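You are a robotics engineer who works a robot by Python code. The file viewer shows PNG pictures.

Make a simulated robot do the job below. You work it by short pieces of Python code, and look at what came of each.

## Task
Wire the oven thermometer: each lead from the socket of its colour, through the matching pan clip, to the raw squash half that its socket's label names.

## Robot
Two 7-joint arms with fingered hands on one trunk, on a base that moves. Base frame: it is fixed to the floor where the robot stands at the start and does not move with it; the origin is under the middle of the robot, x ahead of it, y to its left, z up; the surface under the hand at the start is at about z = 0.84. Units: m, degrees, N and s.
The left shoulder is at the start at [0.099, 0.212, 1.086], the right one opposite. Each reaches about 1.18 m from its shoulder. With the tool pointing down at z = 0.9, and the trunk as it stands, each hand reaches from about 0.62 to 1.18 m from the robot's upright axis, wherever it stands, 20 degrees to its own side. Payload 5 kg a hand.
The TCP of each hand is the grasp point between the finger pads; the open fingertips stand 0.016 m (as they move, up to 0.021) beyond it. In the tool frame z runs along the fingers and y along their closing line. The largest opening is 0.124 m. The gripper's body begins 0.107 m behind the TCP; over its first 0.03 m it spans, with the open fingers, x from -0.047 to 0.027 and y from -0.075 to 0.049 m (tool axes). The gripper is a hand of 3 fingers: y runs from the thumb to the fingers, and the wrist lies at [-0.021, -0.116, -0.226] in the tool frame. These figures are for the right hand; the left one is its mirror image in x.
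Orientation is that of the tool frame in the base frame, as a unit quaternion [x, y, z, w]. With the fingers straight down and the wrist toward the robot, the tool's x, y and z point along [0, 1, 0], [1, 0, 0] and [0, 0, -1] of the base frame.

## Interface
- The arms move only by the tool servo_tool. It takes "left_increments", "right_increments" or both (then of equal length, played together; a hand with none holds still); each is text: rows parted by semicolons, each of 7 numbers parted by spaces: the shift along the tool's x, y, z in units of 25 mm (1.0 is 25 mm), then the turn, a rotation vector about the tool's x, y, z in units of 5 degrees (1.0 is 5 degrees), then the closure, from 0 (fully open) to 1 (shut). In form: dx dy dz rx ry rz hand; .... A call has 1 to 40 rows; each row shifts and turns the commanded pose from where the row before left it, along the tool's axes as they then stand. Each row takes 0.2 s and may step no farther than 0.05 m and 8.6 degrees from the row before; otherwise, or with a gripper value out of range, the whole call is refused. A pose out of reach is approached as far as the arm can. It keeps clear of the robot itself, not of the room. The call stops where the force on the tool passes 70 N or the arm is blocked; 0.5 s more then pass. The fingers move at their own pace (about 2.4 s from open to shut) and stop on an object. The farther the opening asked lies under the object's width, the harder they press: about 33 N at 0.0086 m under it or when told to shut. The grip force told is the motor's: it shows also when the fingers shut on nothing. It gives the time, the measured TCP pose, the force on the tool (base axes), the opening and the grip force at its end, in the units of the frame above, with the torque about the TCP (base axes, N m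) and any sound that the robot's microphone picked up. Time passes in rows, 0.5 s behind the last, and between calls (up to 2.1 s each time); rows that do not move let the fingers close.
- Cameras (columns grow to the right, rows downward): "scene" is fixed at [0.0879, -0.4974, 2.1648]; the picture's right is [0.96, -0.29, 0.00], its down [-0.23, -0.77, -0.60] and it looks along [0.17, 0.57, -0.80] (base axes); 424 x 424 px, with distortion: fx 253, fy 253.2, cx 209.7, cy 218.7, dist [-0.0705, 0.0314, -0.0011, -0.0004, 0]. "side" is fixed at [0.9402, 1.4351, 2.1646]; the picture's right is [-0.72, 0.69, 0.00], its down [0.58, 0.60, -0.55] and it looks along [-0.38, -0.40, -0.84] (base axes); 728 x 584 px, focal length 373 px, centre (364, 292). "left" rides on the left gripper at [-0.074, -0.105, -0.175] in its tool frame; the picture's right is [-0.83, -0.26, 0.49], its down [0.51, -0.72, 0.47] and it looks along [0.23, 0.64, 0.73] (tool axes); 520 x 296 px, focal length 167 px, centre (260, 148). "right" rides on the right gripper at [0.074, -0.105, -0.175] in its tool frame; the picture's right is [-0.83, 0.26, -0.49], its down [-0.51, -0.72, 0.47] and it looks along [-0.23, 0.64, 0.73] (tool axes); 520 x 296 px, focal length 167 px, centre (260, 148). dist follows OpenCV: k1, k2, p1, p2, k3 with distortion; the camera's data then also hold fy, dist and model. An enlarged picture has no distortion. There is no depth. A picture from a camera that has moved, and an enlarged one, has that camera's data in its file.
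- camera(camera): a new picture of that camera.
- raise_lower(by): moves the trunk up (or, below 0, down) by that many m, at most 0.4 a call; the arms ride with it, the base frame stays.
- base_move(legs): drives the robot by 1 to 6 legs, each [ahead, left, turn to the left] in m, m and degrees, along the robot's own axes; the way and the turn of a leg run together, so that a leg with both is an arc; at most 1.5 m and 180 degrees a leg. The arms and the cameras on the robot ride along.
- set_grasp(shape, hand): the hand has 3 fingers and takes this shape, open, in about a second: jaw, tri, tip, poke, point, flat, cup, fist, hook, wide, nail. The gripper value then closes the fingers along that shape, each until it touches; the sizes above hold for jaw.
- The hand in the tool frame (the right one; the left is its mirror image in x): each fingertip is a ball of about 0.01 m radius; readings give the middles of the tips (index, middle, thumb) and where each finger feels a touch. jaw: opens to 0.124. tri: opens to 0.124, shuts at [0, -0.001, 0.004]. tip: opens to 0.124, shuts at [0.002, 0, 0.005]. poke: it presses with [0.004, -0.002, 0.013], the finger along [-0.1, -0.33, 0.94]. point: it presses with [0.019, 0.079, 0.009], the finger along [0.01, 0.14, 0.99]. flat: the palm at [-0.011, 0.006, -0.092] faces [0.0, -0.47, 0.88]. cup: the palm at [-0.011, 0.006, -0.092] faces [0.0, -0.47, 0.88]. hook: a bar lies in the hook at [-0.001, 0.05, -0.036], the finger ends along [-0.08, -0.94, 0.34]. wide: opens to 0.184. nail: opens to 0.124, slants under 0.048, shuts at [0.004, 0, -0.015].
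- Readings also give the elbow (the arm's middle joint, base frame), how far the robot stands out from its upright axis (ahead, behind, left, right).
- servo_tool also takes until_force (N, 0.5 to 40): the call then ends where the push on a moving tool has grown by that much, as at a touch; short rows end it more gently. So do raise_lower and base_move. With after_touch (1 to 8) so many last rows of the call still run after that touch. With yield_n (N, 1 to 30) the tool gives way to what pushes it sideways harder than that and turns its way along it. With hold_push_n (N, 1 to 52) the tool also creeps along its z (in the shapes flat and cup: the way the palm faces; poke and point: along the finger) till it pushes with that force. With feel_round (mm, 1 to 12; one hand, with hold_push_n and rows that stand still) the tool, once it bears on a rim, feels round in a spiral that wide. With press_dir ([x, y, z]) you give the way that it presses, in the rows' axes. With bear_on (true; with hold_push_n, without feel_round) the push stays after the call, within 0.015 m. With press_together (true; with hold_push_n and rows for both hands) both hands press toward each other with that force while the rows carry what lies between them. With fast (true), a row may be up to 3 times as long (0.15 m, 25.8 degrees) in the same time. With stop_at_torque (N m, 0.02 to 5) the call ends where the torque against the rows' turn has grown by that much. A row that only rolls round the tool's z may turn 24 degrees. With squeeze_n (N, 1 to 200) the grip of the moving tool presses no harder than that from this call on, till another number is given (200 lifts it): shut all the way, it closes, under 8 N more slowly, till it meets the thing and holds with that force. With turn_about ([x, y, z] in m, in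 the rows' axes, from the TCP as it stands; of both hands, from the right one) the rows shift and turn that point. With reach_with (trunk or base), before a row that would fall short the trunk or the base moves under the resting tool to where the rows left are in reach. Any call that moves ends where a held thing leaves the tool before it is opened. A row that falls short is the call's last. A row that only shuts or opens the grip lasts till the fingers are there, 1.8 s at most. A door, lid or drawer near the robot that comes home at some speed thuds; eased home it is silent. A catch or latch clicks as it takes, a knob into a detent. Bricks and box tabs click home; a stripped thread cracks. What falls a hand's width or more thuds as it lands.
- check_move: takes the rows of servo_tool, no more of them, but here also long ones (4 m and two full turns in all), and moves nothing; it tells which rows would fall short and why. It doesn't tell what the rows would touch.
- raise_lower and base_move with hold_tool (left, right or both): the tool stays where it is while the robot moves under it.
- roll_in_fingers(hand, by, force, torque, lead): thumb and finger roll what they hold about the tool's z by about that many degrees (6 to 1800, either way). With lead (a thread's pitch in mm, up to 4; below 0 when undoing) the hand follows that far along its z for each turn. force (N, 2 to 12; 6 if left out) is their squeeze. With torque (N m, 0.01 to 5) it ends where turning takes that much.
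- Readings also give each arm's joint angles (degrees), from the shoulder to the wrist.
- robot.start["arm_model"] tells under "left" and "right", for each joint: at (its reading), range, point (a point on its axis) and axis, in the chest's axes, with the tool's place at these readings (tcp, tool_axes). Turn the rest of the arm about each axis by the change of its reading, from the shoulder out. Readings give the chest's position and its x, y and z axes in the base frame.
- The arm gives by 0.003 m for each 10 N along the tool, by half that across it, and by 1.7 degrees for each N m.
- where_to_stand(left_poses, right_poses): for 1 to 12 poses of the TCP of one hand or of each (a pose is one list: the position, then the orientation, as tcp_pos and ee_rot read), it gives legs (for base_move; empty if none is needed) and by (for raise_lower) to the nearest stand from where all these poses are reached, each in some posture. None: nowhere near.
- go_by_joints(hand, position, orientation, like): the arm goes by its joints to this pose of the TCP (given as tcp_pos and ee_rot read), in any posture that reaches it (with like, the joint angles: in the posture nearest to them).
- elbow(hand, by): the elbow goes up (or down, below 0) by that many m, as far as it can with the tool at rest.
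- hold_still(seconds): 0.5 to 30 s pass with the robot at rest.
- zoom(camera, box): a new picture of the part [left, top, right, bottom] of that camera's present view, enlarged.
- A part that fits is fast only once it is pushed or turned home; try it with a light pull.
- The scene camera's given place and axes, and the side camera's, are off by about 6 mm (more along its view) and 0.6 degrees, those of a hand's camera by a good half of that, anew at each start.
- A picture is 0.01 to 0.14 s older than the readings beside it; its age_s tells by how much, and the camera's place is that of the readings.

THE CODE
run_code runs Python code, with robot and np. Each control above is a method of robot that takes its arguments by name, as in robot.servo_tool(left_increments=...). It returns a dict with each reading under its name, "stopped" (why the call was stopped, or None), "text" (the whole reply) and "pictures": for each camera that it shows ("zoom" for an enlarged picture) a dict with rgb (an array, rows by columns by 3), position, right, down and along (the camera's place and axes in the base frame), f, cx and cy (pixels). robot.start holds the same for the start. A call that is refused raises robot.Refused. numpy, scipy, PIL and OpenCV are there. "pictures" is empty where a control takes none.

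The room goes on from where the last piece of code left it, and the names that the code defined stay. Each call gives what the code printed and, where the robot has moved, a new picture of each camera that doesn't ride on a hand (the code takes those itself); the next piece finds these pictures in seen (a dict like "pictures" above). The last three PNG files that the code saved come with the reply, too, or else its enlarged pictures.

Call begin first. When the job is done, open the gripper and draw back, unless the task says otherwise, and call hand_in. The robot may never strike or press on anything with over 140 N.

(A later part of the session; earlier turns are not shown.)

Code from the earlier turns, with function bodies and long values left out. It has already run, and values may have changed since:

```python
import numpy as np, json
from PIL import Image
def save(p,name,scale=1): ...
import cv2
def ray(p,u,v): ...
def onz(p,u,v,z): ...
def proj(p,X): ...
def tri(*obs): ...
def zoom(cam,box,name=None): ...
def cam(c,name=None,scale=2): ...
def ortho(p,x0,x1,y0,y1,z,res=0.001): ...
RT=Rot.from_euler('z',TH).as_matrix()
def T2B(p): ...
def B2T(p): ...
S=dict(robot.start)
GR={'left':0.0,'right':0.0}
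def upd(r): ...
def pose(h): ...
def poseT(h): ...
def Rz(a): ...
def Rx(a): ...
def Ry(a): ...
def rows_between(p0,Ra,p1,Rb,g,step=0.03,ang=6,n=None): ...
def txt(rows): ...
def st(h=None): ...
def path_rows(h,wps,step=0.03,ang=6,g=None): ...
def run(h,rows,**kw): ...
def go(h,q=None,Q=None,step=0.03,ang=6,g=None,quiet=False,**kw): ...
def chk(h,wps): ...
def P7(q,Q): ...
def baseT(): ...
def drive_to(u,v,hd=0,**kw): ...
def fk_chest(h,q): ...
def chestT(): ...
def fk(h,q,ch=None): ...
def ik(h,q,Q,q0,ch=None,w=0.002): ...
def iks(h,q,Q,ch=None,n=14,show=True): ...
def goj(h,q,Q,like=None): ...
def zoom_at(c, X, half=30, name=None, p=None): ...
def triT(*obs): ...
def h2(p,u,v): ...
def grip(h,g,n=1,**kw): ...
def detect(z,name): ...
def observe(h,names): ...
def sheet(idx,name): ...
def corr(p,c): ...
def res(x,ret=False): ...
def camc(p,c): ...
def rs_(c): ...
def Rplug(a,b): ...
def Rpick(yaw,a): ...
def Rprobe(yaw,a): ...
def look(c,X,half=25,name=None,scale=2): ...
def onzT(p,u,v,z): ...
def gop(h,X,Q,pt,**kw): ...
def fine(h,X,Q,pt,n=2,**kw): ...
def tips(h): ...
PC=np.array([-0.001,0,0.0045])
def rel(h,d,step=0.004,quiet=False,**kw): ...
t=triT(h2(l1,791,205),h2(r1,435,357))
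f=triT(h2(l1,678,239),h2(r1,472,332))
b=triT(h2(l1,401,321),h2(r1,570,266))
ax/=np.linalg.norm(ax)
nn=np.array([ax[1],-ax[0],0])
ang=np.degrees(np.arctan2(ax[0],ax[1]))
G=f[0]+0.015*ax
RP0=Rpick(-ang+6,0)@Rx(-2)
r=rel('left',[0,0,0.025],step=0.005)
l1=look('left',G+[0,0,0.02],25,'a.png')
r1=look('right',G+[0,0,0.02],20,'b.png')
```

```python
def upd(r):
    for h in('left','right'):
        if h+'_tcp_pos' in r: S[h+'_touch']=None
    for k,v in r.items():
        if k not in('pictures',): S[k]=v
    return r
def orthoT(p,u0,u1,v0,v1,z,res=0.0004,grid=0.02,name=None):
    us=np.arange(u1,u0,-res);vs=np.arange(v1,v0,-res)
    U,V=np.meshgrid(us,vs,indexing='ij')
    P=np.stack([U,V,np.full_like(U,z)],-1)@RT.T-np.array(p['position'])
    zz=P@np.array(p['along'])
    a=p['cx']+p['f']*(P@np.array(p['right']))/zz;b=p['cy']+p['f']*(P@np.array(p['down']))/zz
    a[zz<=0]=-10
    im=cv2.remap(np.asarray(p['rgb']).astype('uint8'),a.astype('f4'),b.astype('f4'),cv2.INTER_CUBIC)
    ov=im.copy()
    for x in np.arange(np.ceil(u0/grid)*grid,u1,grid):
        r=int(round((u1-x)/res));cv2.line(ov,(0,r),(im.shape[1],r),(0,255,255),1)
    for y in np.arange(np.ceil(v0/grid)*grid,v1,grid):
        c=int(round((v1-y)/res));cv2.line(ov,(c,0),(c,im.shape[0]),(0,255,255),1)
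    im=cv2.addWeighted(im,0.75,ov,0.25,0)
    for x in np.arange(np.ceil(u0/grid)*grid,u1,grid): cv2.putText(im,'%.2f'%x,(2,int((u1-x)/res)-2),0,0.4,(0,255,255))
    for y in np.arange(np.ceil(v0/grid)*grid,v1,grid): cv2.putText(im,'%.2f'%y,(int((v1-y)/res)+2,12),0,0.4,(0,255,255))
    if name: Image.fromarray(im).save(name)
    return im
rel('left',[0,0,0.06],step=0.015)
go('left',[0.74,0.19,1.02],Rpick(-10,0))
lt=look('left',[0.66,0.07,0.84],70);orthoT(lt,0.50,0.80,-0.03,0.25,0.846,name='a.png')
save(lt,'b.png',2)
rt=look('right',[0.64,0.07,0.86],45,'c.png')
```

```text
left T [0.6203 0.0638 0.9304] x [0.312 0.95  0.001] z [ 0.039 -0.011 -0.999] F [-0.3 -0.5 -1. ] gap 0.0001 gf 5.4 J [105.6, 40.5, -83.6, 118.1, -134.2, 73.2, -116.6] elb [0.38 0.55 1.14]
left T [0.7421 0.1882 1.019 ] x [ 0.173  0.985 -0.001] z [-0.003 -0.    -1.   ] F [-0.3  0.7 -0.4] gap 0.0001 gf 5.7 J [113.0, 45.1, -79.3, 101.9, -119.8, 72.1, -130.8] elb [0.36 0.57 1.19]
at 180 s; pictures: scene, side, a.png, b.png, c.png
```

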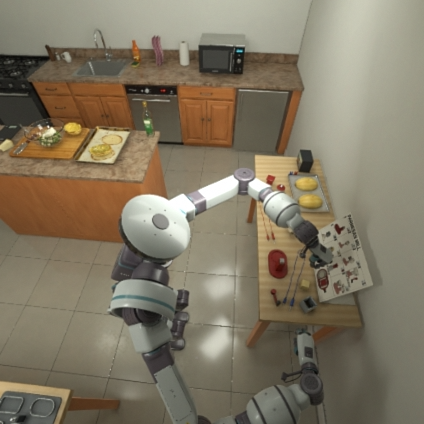

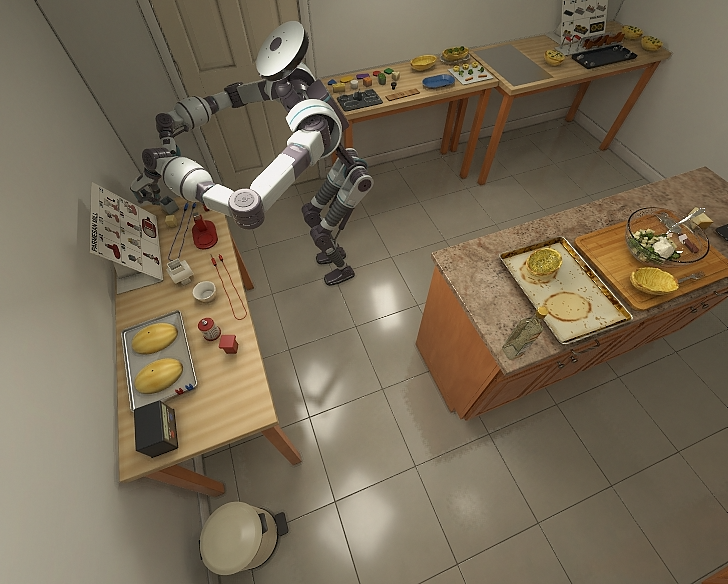

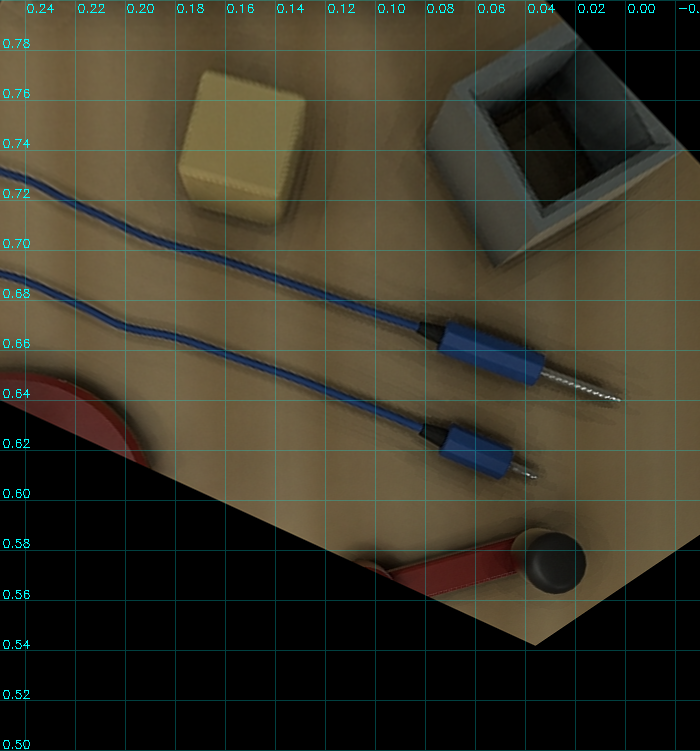

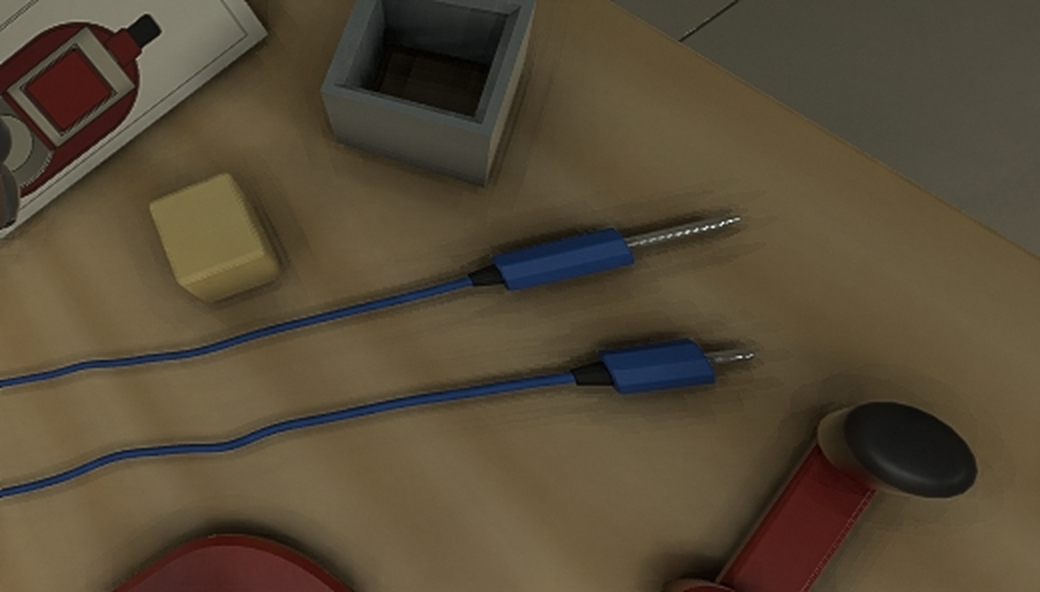

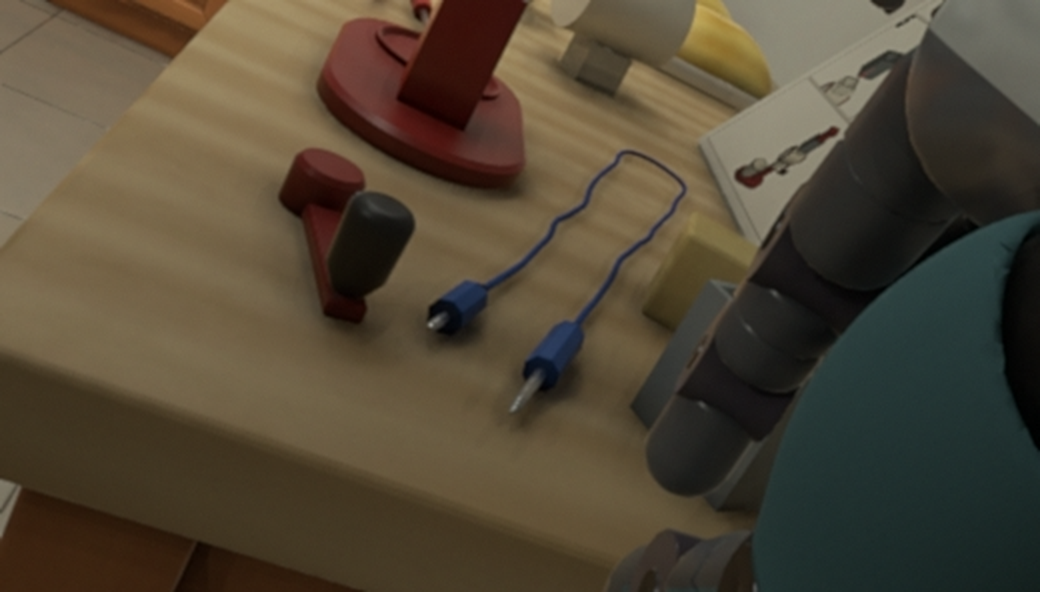

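```python
ang=24;ax=np.array([np.sin(np.radians(ang)),np.cos(np.radians(ang)),0]);nn=np.array([ax[1],-ax[0],0])
G=np.array([0.6190,0.0615,0.8525])
RP0=Rpick(-ang+3,0)@Rx(-2)
gop('left',G+[0,0,0.10],RP0,PC,step=0.02,g=0.82,squeeze_n=6)
gop('left',G+[0,0,0.03]+0.003*ax,RP0,PC,step=0.01)
upd(robot.hold_still(seconds=0.5))
gop('left',G+[0,0,0.002]+0.003*ax,RP0,PC,step=0.004,until_force=3)
print((tips('left')-G)@np.array([ax,nn,[0,0,1]]).T)
p,R=poseT('left');rows=[]
for g in np.linspace(0.82,0.64,7)[1:]:
    rows.append(list(R.T@(0.010/6*nn)/0.025)+[0,0,0,float(g)])
r=run('left',rows+[[0]*6+[0.64]]*2);st('left')
print((tips('left')-G)@np.array([ax,nn,[0,0,1]]).T,S['left_touch'])
l1=look('left',G+0.03*nn,35,'a.png');r1=look('right',G+0.02*nn,25,'b.png')
```

```text
left T [0.6174 0.0659 0.9583] x [0.355 0.935 0.003] z [ 0.033 -0.009 -0.999] F [-0.4 -0.9  0.5] gap 0.0225 gf 0.0 J [107.5, 41.2, -82.1, 118.7, -130.2, 73.3, -120.2] elb [0.38 0.55 1.15]
left T [0.6219 0.0633 0.8856] x [ 0.366  0.931 -0.004] z [ 0.031 -0.017 -0.999] F [-0.1 -0.8 -0.5] gap 0.0225 gf 0.1 J [102.5, 41.0, -85.4, 116.5, -136.7, 68.1, -119.2] elb [0.37 0.55 1.12]
left T [0.6197 0.0649 0.8592] x [0.359 0.933 0.001] z [ 0.036 -0.012 -0.999] F [-0.3  0.2 -0.4] gap 0.0225 gf 0.1 J [100.5, 40.8, -86.3, 115.9, -139.7, 67.2, -118.3] elb [0.36 0.55 1.1 ]
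[[ 0.0019  0.0209  0.0027]
 [ 0.0154 -0.0074  0.0636]
 [ 0.0019 -0.022   0.0028]]
left T [0.6299 0.0628 0.8603] x [0.359 0.933 0.001] z [ 0.036 -0.012 -0.999] F [-0.4 -0.1 -0.3] gap 0.0418 gf 0.1 J [100.7, 40.0, -86.2, 114.5, -139.4, 66.9, -118.8] elb [0.37 0.54 1.1 ]
[[ 0.0076  0.0413  0.0042]
 [ 0.0176  0.0028  0.0647]
 [ 0.0044 -0.0237  0.0036]] None
at 191 s; pictures: scene, side, a.png, b.png
```

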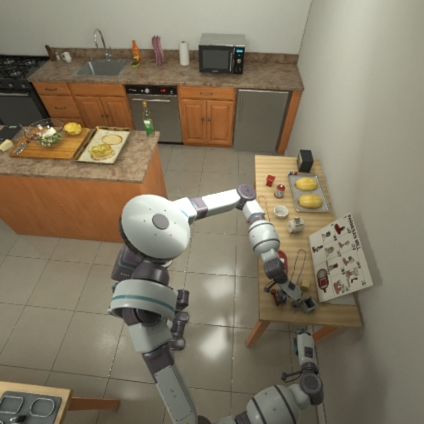

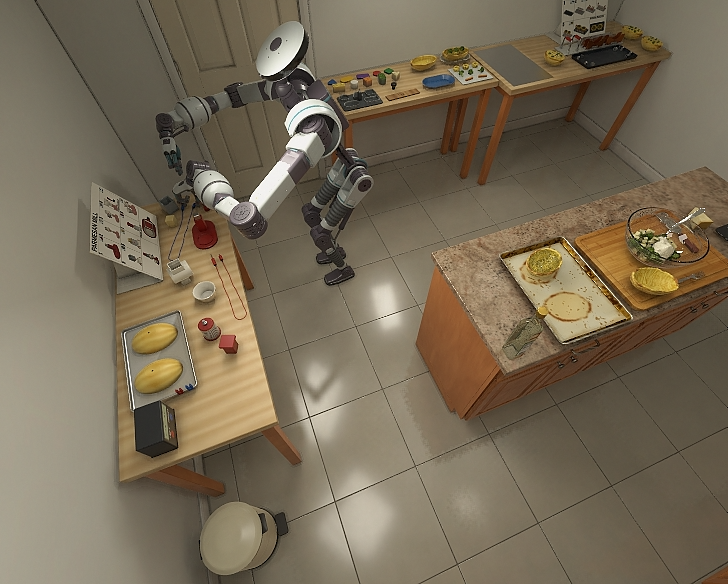

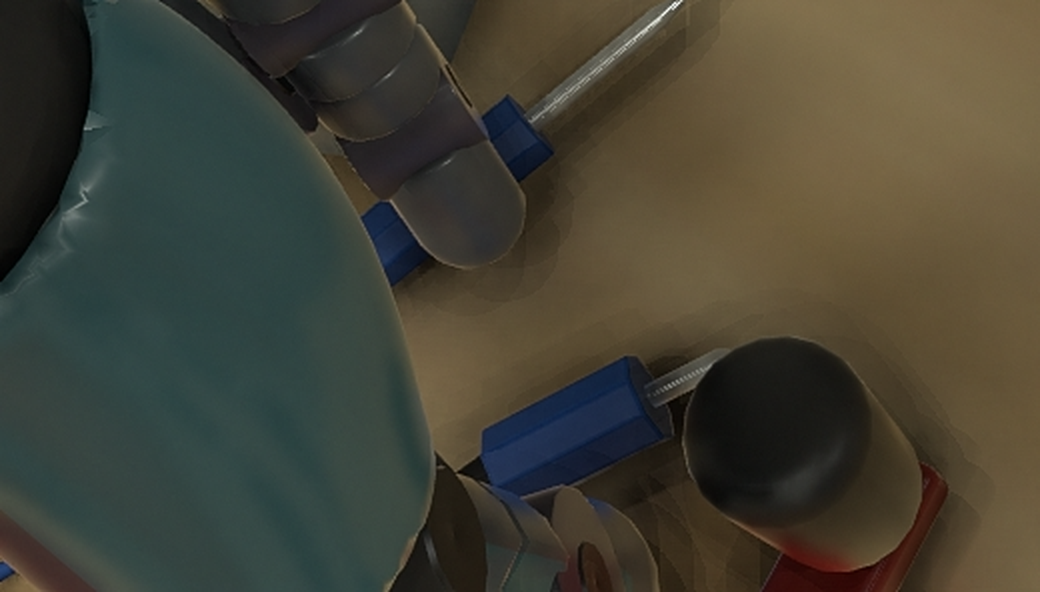

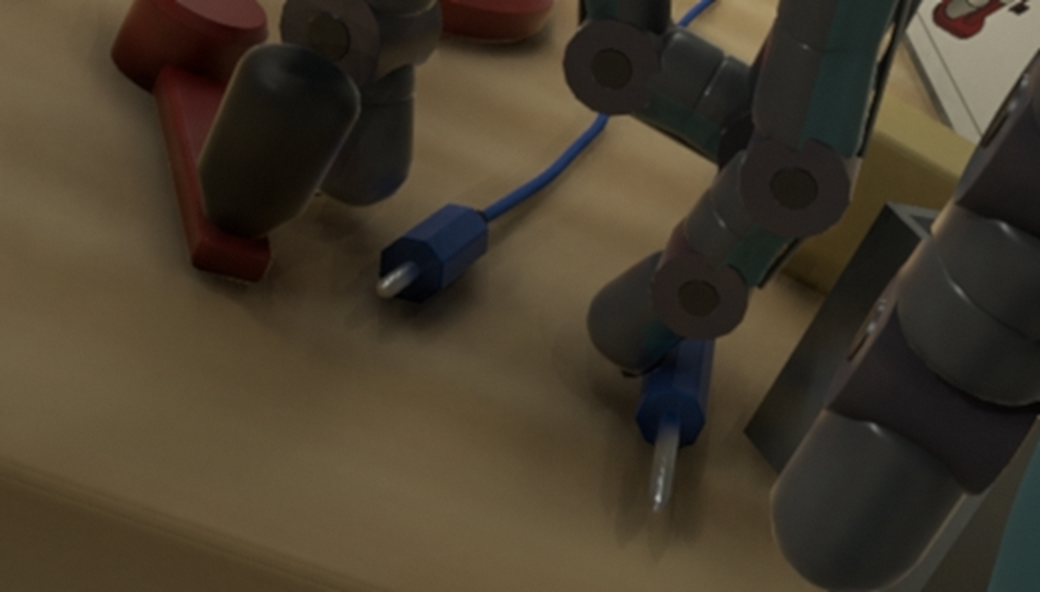

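```python
grip('left',0.72,2)
gop('left',G+[0,0,0.08],RP0,PC,step=0.01)
upd(robot.set_grasp(shape='nail',hand='left'));GR['left']=0
grip('left',0.80,3);print(S['left_fingertips'],S['left_finger_gap'])
PN=np.array([-0.004,-0.0005,-0.015])
RN=Rpick(-ang+2,0)@Rx(-1.5)
G=np.array([0.6190,0.0615,0.8525])+0.003*ax
gop('left',G+[0,0,0.04],RN,PN,step=0.01)
upd(robot.hold_still(seconds=0.5))
gop('left',G+[0,0,0.015],RN,PN,step=0.004,until_force=3)
print((tips('left')-G)@np.array([ax,nn,[0,0,1]]).T,S['left_touch'])
l1=look('left',G+0.01*nn,35,'a.png');r1=look('right',G+0.01*nn+[0,0,0.015],28,'b.png')
```

```text
left T [0.6174 0.0605 0.9342] x [0.357 0.934 0.001] z [ 0.036 -0.012 -0.999] F [ 1.2 -0.8  0.1] gap 0.0359 gf 0.0 J [105.6, 40.8, -83.0, 118.3, -132.9, 72.1, -119.4] elb [0.38 0.55 1.14]
[[-0.0043, 0.0225, -0.0154], [0.0135, -0.0037, -0.0572], [-0.0036, -0.0234, -0.0158]] 0.0262
left T [0.6233 0.0667 0.879 ] x [ 0.374  0.927 -0.002] z [ 0.023 -0.011 -1.   ] F [-0.2  0.4 -0.4] gap 0.0262 gf 0.2 J [102.8, 41.1, -85.8, 115.9, -136.1, 67.5, -120.3] elb [0.37 0.55 1.11]
left T [0.6225 0.0682 0.8531] x [ 0.374  0.927 -0.002] z [ 0.023 -0.011 -1.   ] F [-0.6  0.1  0.8] gap 0.0262 gf 0.1 J [100.7, 41.1, -86.7, 115.2, -138.7, 66.0, -119.8] elb [0.37 0.55 1.1 ]
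[[ 0.001   0.0227  0.0166]
 [ 0.0168 -0.0049  0.0578]
 [ 0.0001 -0.0232  0.0158]] None
at 202 s; pictures: scene, side, a.png, b.png
```

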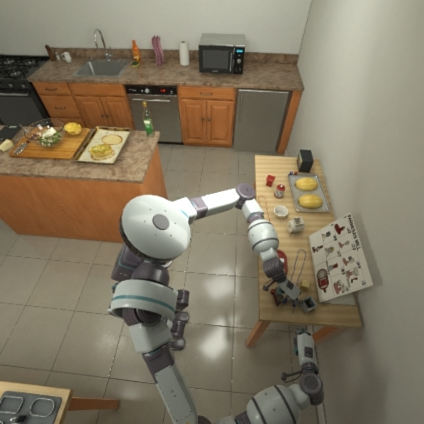

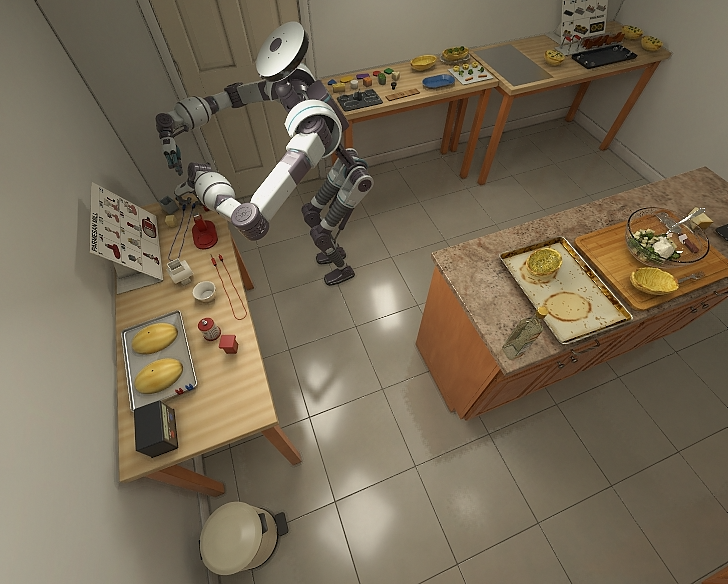

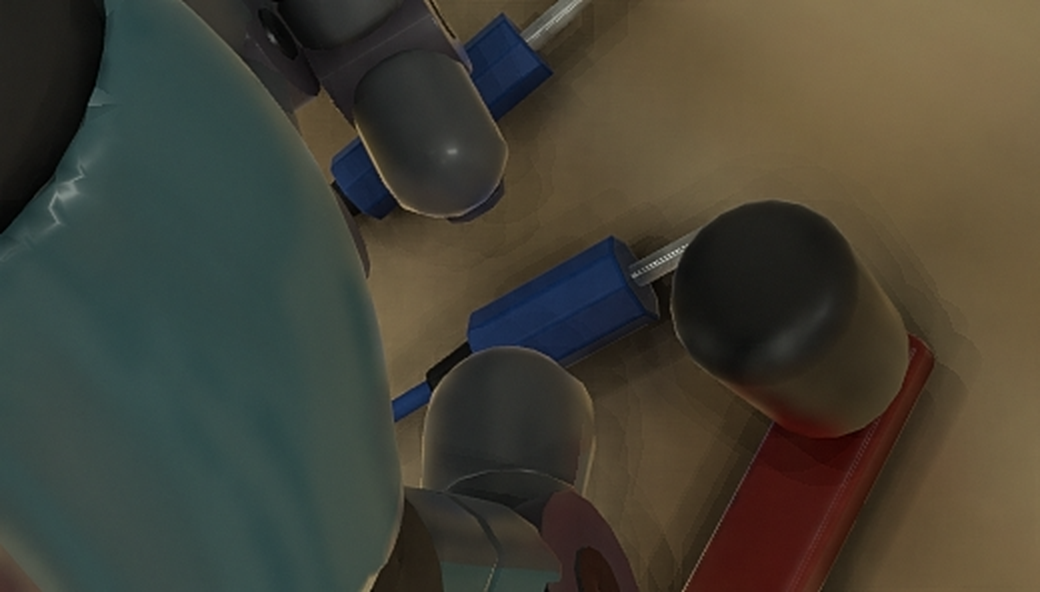

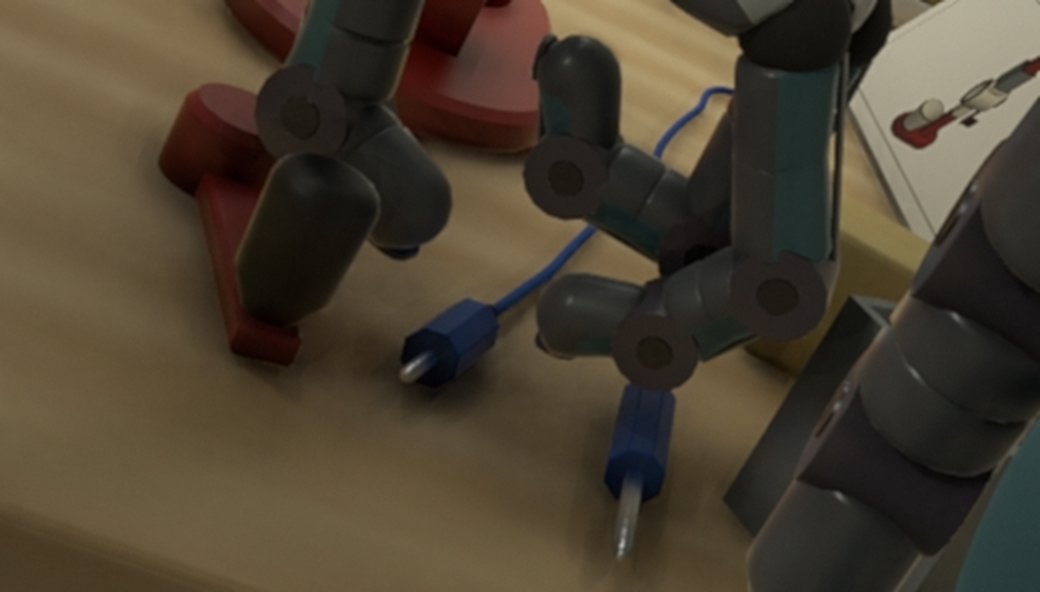

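```python
grip('left',0.84,2)
r=rel('left',-0.002*nn+[0,0,-0.004],step=0.002)
r=rel('left',[0,0,-0.018],step=0.002,until_force=3)
print((tips('left')-G)@np.array([ax,nn,[0,0,1]]).T,S['left_touch'])
l1=look('left',G+0.01*nn,35,'a.png');r1=look('right',G+0.01*nn+[0,0,0.01],25,'b.png')
```

```text
left T [0.6218 0.0684 0.8482] x [ 0.374  0.927 -0.002] z [ 0.023 -0.011 -1.   ] F [-0.3 -0.2  0. ] gap 0.0206 gf 0.0 J [100.4, 41.1, -86.8, 115.2, -139.1, 65.8, -119.7] elb [0.36 0.55 1.1 ]
STOPPED stopped in row 9 (left hand): the force on the tool changed by as much as was asked; the commanded pose now lies on the row's line, as far along as the tool got
left T [0.6213 0.0685 0.8369] x [ 0.374  0.927 -0.002] z [ 0.023 -0.011 -1.   ] F [ 0.2 -0.8  0.4] gap 0.0205 gf 0.1 J [99.6, 40.9, -87.1, 114.6, -140.1, 65.2, -119.5] elb [0.36 0.55 1.09]
[[ 0.0003  0.0189  0.0001]
 [ 0.0172 -0.0054  0.0413]
 [-0.0001 -0.0225  0.0002]] [None, None, [0.0037, -0.0539, -0.017]]
at 207 s; pictures: scene, side, a.png, b.png
```

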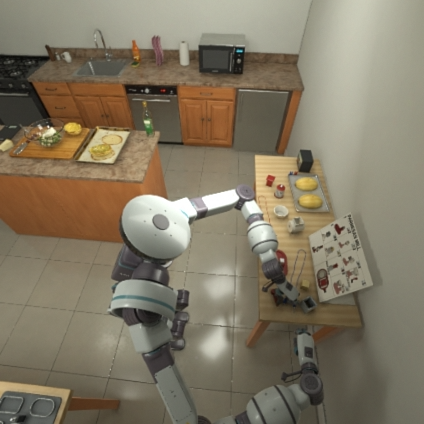

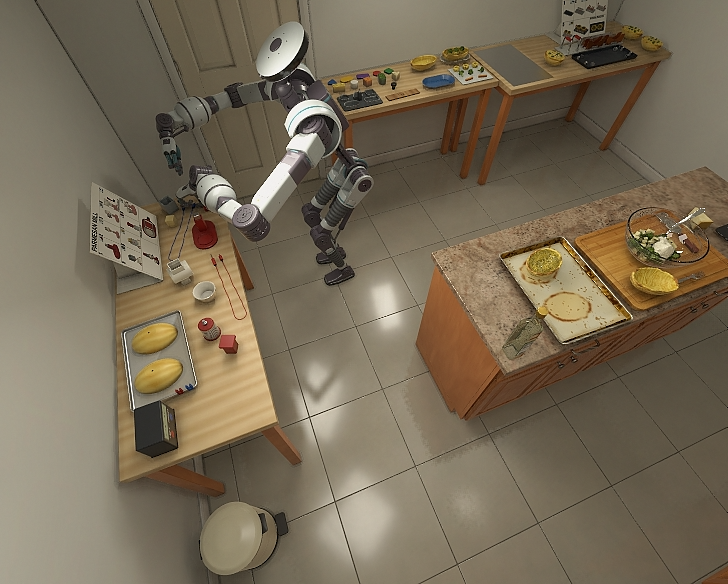

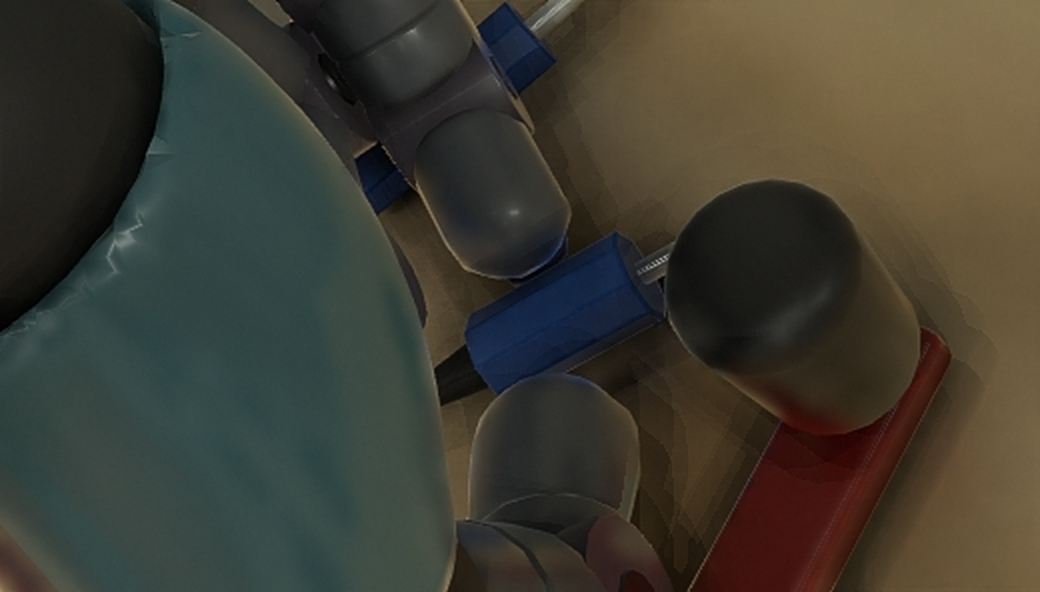

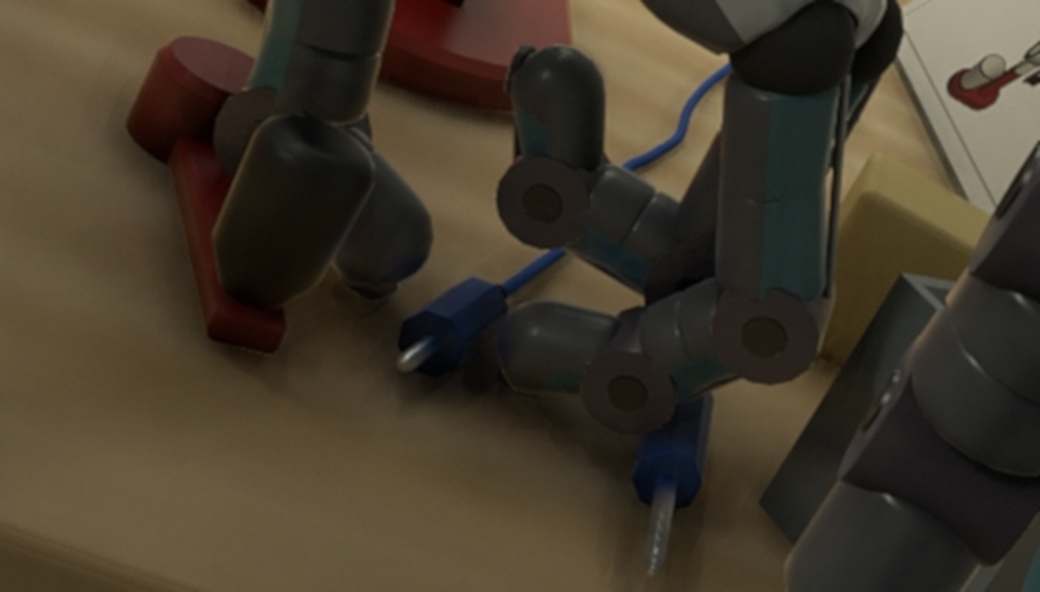

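```python
rel('left',0.002*nn,step=0.001)
r=run('left',[[0,0,0,0,0,0,GR['left']]]*2,squeeze_n=5,hold_push_n=3)
print((tips('left')-G)@np.array([ax,nn,[0,0,1]]).T,S['left_touch'])
r=run('left',[[0,0,0,0,0,0,1.0]]*5,squeeze_n=5,hold_push_n=3)
st('left');print(S['left_fingertips'],S['left_touch'])
print((tips('left')-G)@np.array([ax,nn,[0,0,1]]).T)
l1=look('left',G,25,'a.png');r1=look('right',G,20,'b.png')
```

```text
left T [0.6226 0.0677 0.8373] x [ 0.374  0.927 -0.002] z [ 0.023 -0.011 -1.   ] F [-0.7 -0.4 -0.4] gap 0.0205 gf 0.1 J [99.6, 40.9, -87.1, 114.5, -140.1, 65.1, -119.6] elb [0.36 0.55 1.09]
[[ 0.0003  0.0216 -0.0008]
 [ 0.0172 -0.0026  0.0404]
 [ 0.0017 -0.0191 -0.0001]] [None, None, [-0.0032, -0.0502, -0.0127]]
left T [0.6236 0.0684 0.8343] x [ 0.376  0.927 -0.002] z [ 0.027 -0.013 -1.   ] F [-0.1  1.1  3.1] gap 0.0103 gf 5.1 J [99.3, 40.9, -87.1, 114.2, -140.4, 64.7, -119.6] elb [0.36 0.55 1.09]
[[-0.0061, 0.0144, -0.0145], [0.0123, -0.004, -0.0682], [-0.003, -0.0156, -0.0172]] [[-0.0081, 0.006, -0.0108], None, [-0.0033, -0.0073, -0.0147]]
[[-0.0004  0.0156 -0.0033]
 [ 0.0174 -0.005   0.0498]
 [ 0.0016 -0.0146 -0.0015]]
at 211 s; pictures: scene, side, a.png, b.png
```

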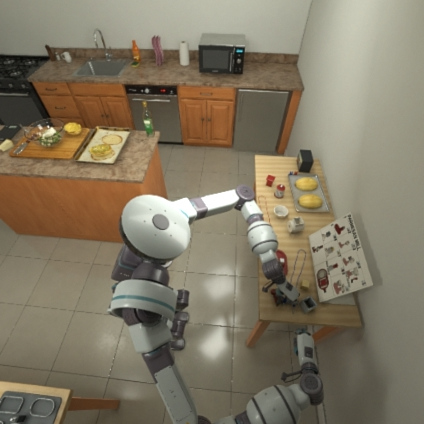

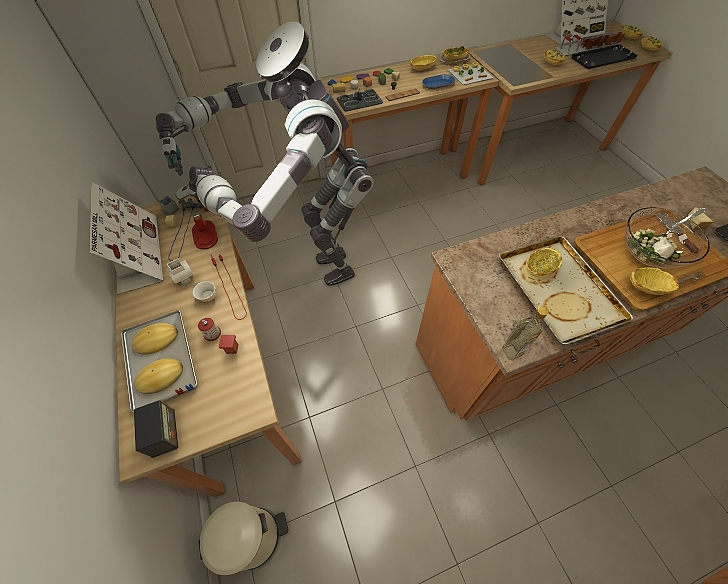

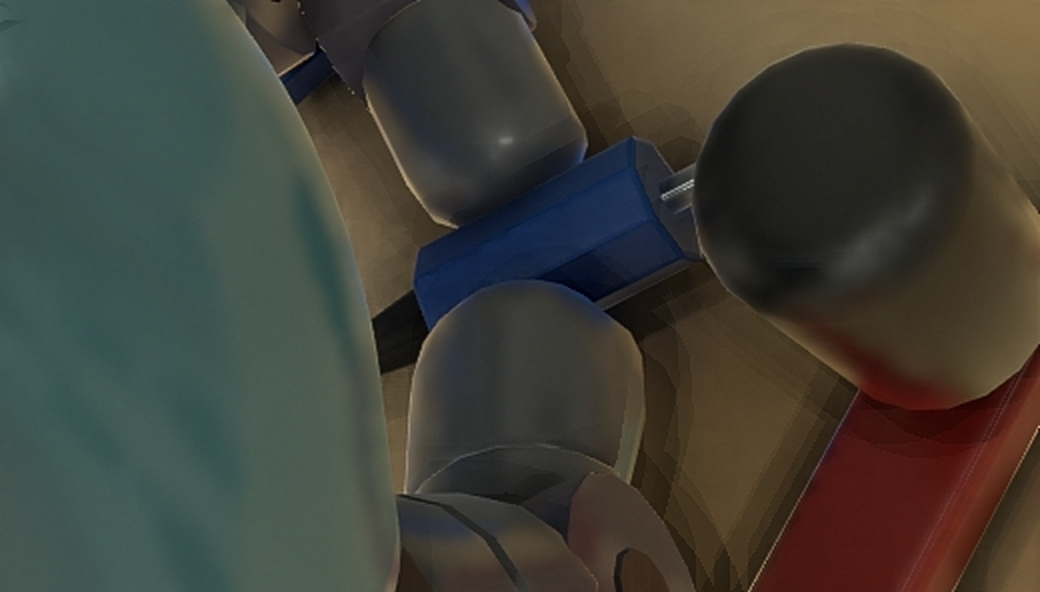

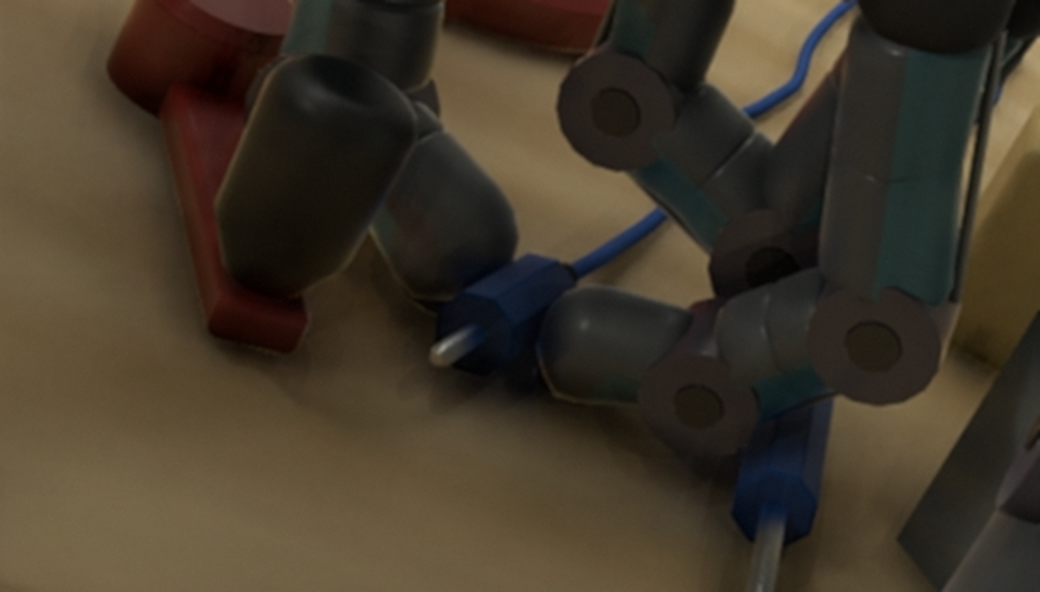

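```python
r=rel('left',[0,0,0.032],step=0.008)
print(S['left_fingertips'],S['left_touch'])
upd(robot.hold_still(seconds=1.5));print(S['left_finger_gap'],S['left_fingertips'],S['left_touch'])
l1=look('left',G+[0,0,0.03],25,'a.png');r1=look('right',G+[0,0,0.03],20,'b.png')
```

```text
left T [0.6241 0.0674 0.8643] x [ 0.376  0.927 -0.002] z [ 0.027 -0.013 -1.   ] F [ 0.  -0.5 -0.4] gap 0.0099 gf 4.8 J [101.4, 41.2, -85.9, 115.5, -137.6, 66.7, -120.3] elb [0.37 0.55 1.11]
[[-0.0061, 0.0144, -0.0145], [0.0123, -0.004, -0.0682], [-0.0022, -0.0159, -0.0166]] [[-0.0058, 0.007, -0.0138], None, [-0.0024, -0.0062, -0.0149]]
0.0087 [[-0.0061, 0.0144, -0.0145], [0.0123, -0.004, -0.0682], [-0.0029, -0.0156, -0.0156]] [[-0.0062, 0.0057, -0.0124], None, [-0.0024, -0.0072, -0.0132]]
at 214 s; pictures: scene, side, a.png, b.png
```

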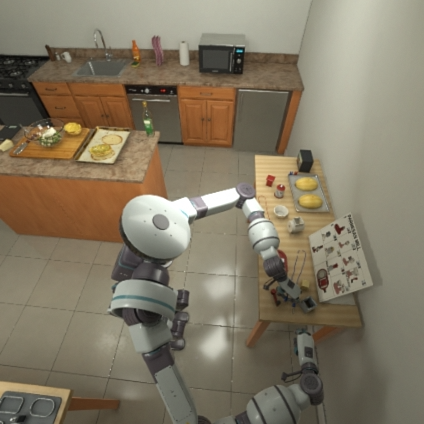

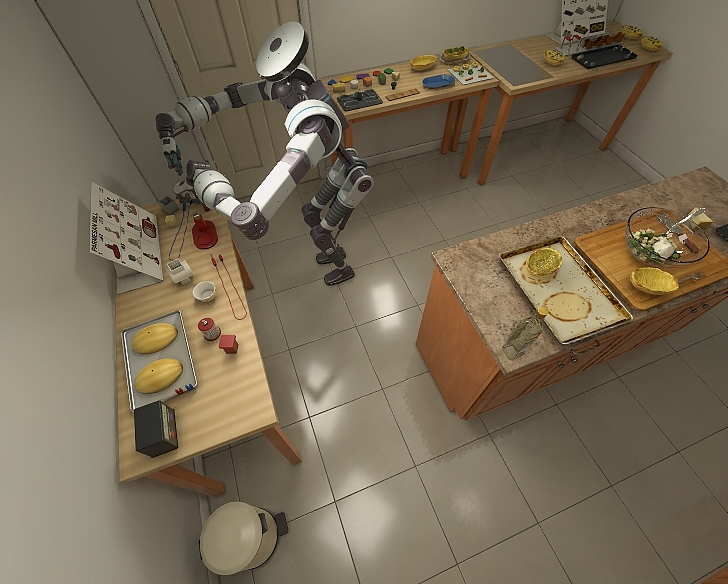

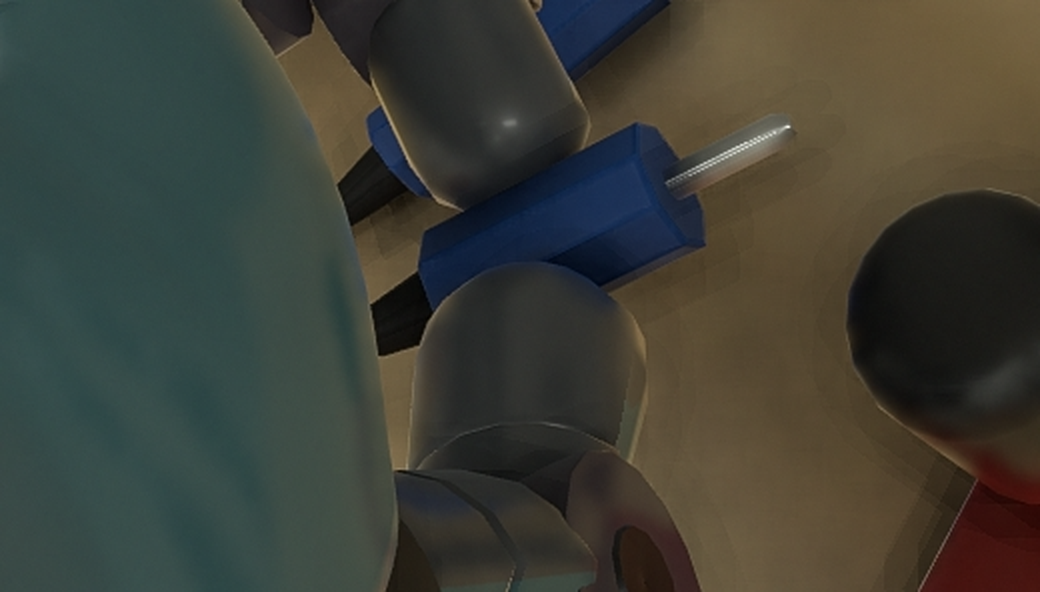

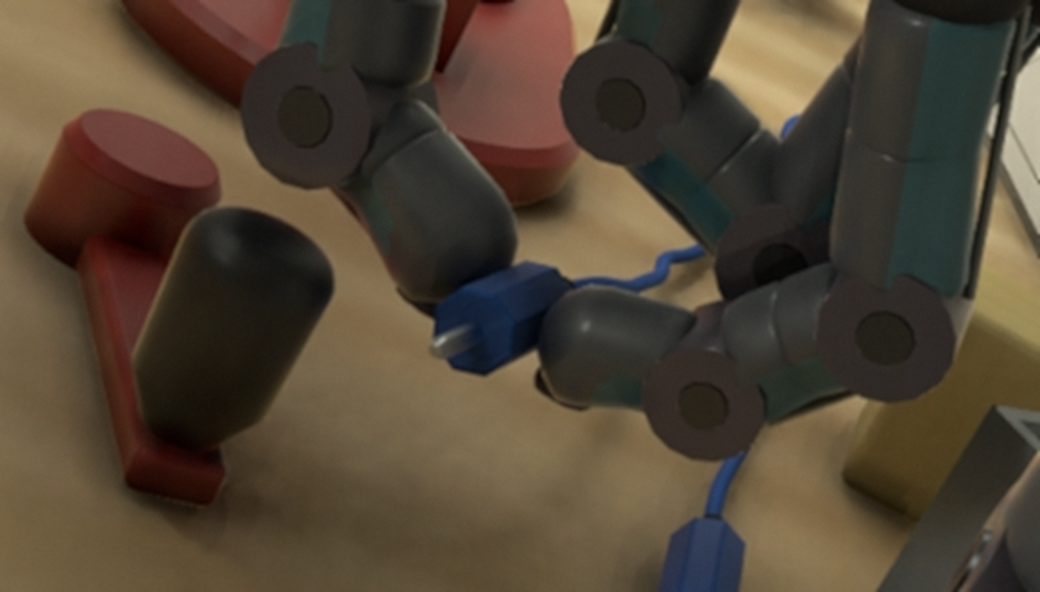

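```python
ims=[]
for f in (10,16,24):
    r=grip('left',1.0,3,squeeze_n=f);upd(robot.hold_still(seconds=1))
    print(f,S['left_grasp_force'],S['left_finger_gap'],S['left_fingertips'],S['left_touch'])
    if S['left_finger_gap']<0.004: break
l1=look('left',G+[0,0,0.03],25,'a.png');r1=look('right',G+[0,0,0.03],20,'b.png')
```

```text
10 9.8 0.0077 [[-0.006, 0.013, -0.0152], [0.0128, -0.0034, -0.0708], [-0.0037, -0.015, -0.0175]] [[-0.0052, 0.0064, -0.0137], None, [-0.0036, -0.0068, -0.0147]]
16 16.1 0.0066 [[-0.005, 0.0123, -0.0154], [0.0128, -0.0034, -0.0708], [-0.0037, -0.015, -0.0175]] [[-0.0051, 0.0056, -0.0132], None, [-0.0029, -0.0078, -0.0138]]
24 24.3 0.0056 [[-0.0082, 0.0122, -0.0139], [0.0128, -0.0034, -0.0708], [-0.0022, -0.0134, -0.0168]] [[-0.0075, 0.0055, -0.0122], None, [-0.005, -0.0071, -0.0134]]
at 219 s; pictures: scene, side, a.png, b.png
```

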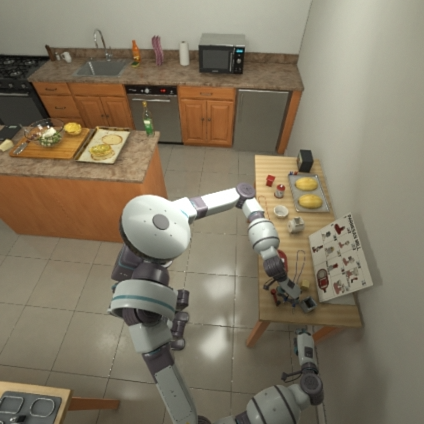

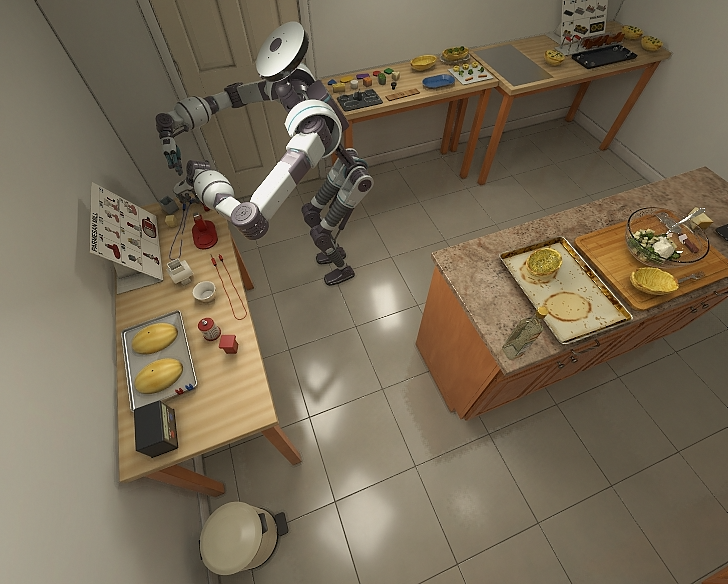

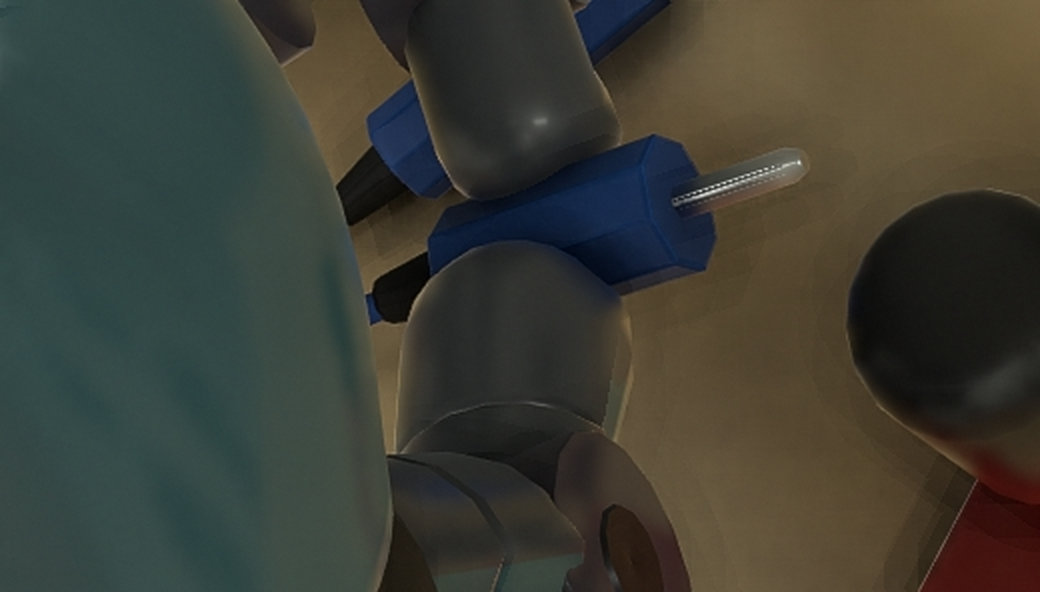

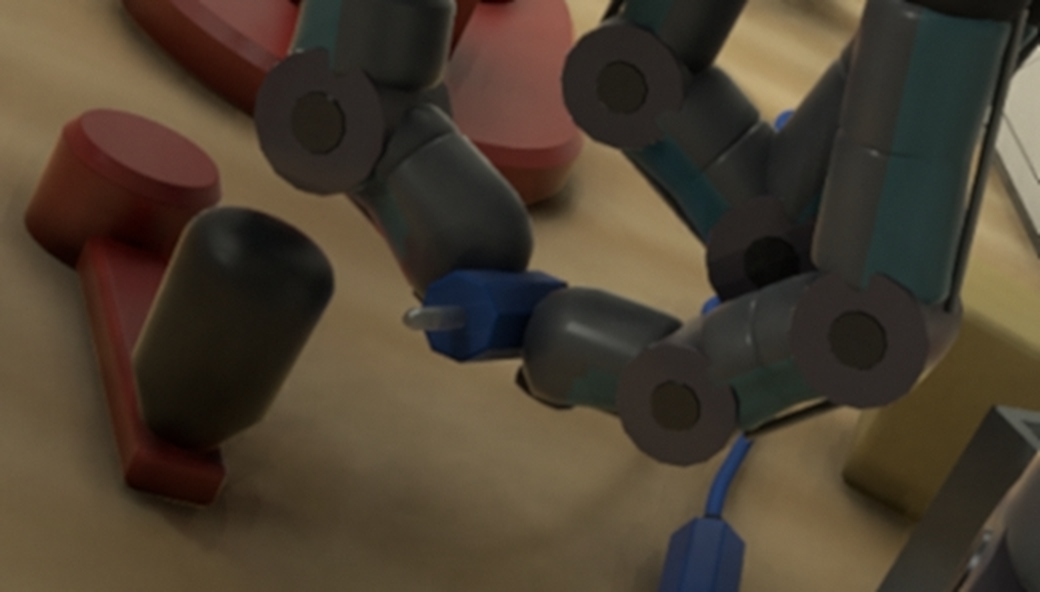

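```python
def toT(h,X):
    p,R=poseT(h);return R.T@(np.array(X)-p)
def axis_in(h,t,f):
    d=toT(h,t)-toT(h,f);L=np.linalg.norm(d);d/=L
    print('tip',toT(h,t),'dir',d,'L %.4f a %.1f yaw %.1f'%(L,np.degrees(np.arctan2(d[2],-d[0])),np.degrees(np.arcsin(d[1]))));return toT(h,t),d
t=triT(h2(l1,808,160),h2(r1,404,318));f=triT(h2(l1,676,204),h2(r1,462,318));print(t,f);axis_in('left',t[0],f[0])
upd(robot.hold_still(seconds=10))
l2=look('left',G+[0,0,0.03],25,'a.png')
r=grip('left',1.0,3,squeeze_n=12);upd(robot.hold_still(seconds=2))
print(S['left_grasp_force'],S['left_finger_gap'],S['left_fingertips'],S['left_touch'])
l1=look('left',G+[0,0,0.03],25,'b.png');r1=look('right',G+[0,0,0.03],20,'c.png')
```

```text
(array([0.6012, 0.0374, 0.8822]), [0.0017, 0.0017]) (array([0.6104, 0.0491, 0.8811]), [0.0014, 0.0014])
tip [-0.0363 -0.0097 -0.0184] dir [-0.9576 -0.2753 -0.0853] L 0.0149 a -5.1 yaw -16.0
12.1 0.0056 [[-0.0058, 0.0121, -0.0138], [0.0128, -0.0034, -0.0708], [-0.0049, -0.0148, -0.016]] [[-0.0051, 0.0062, -0.0107], None, [-0.0038, -0.0072, -0.0131]]
at 232 s; pictures: scene, side, a.png, b.png, c.png
```

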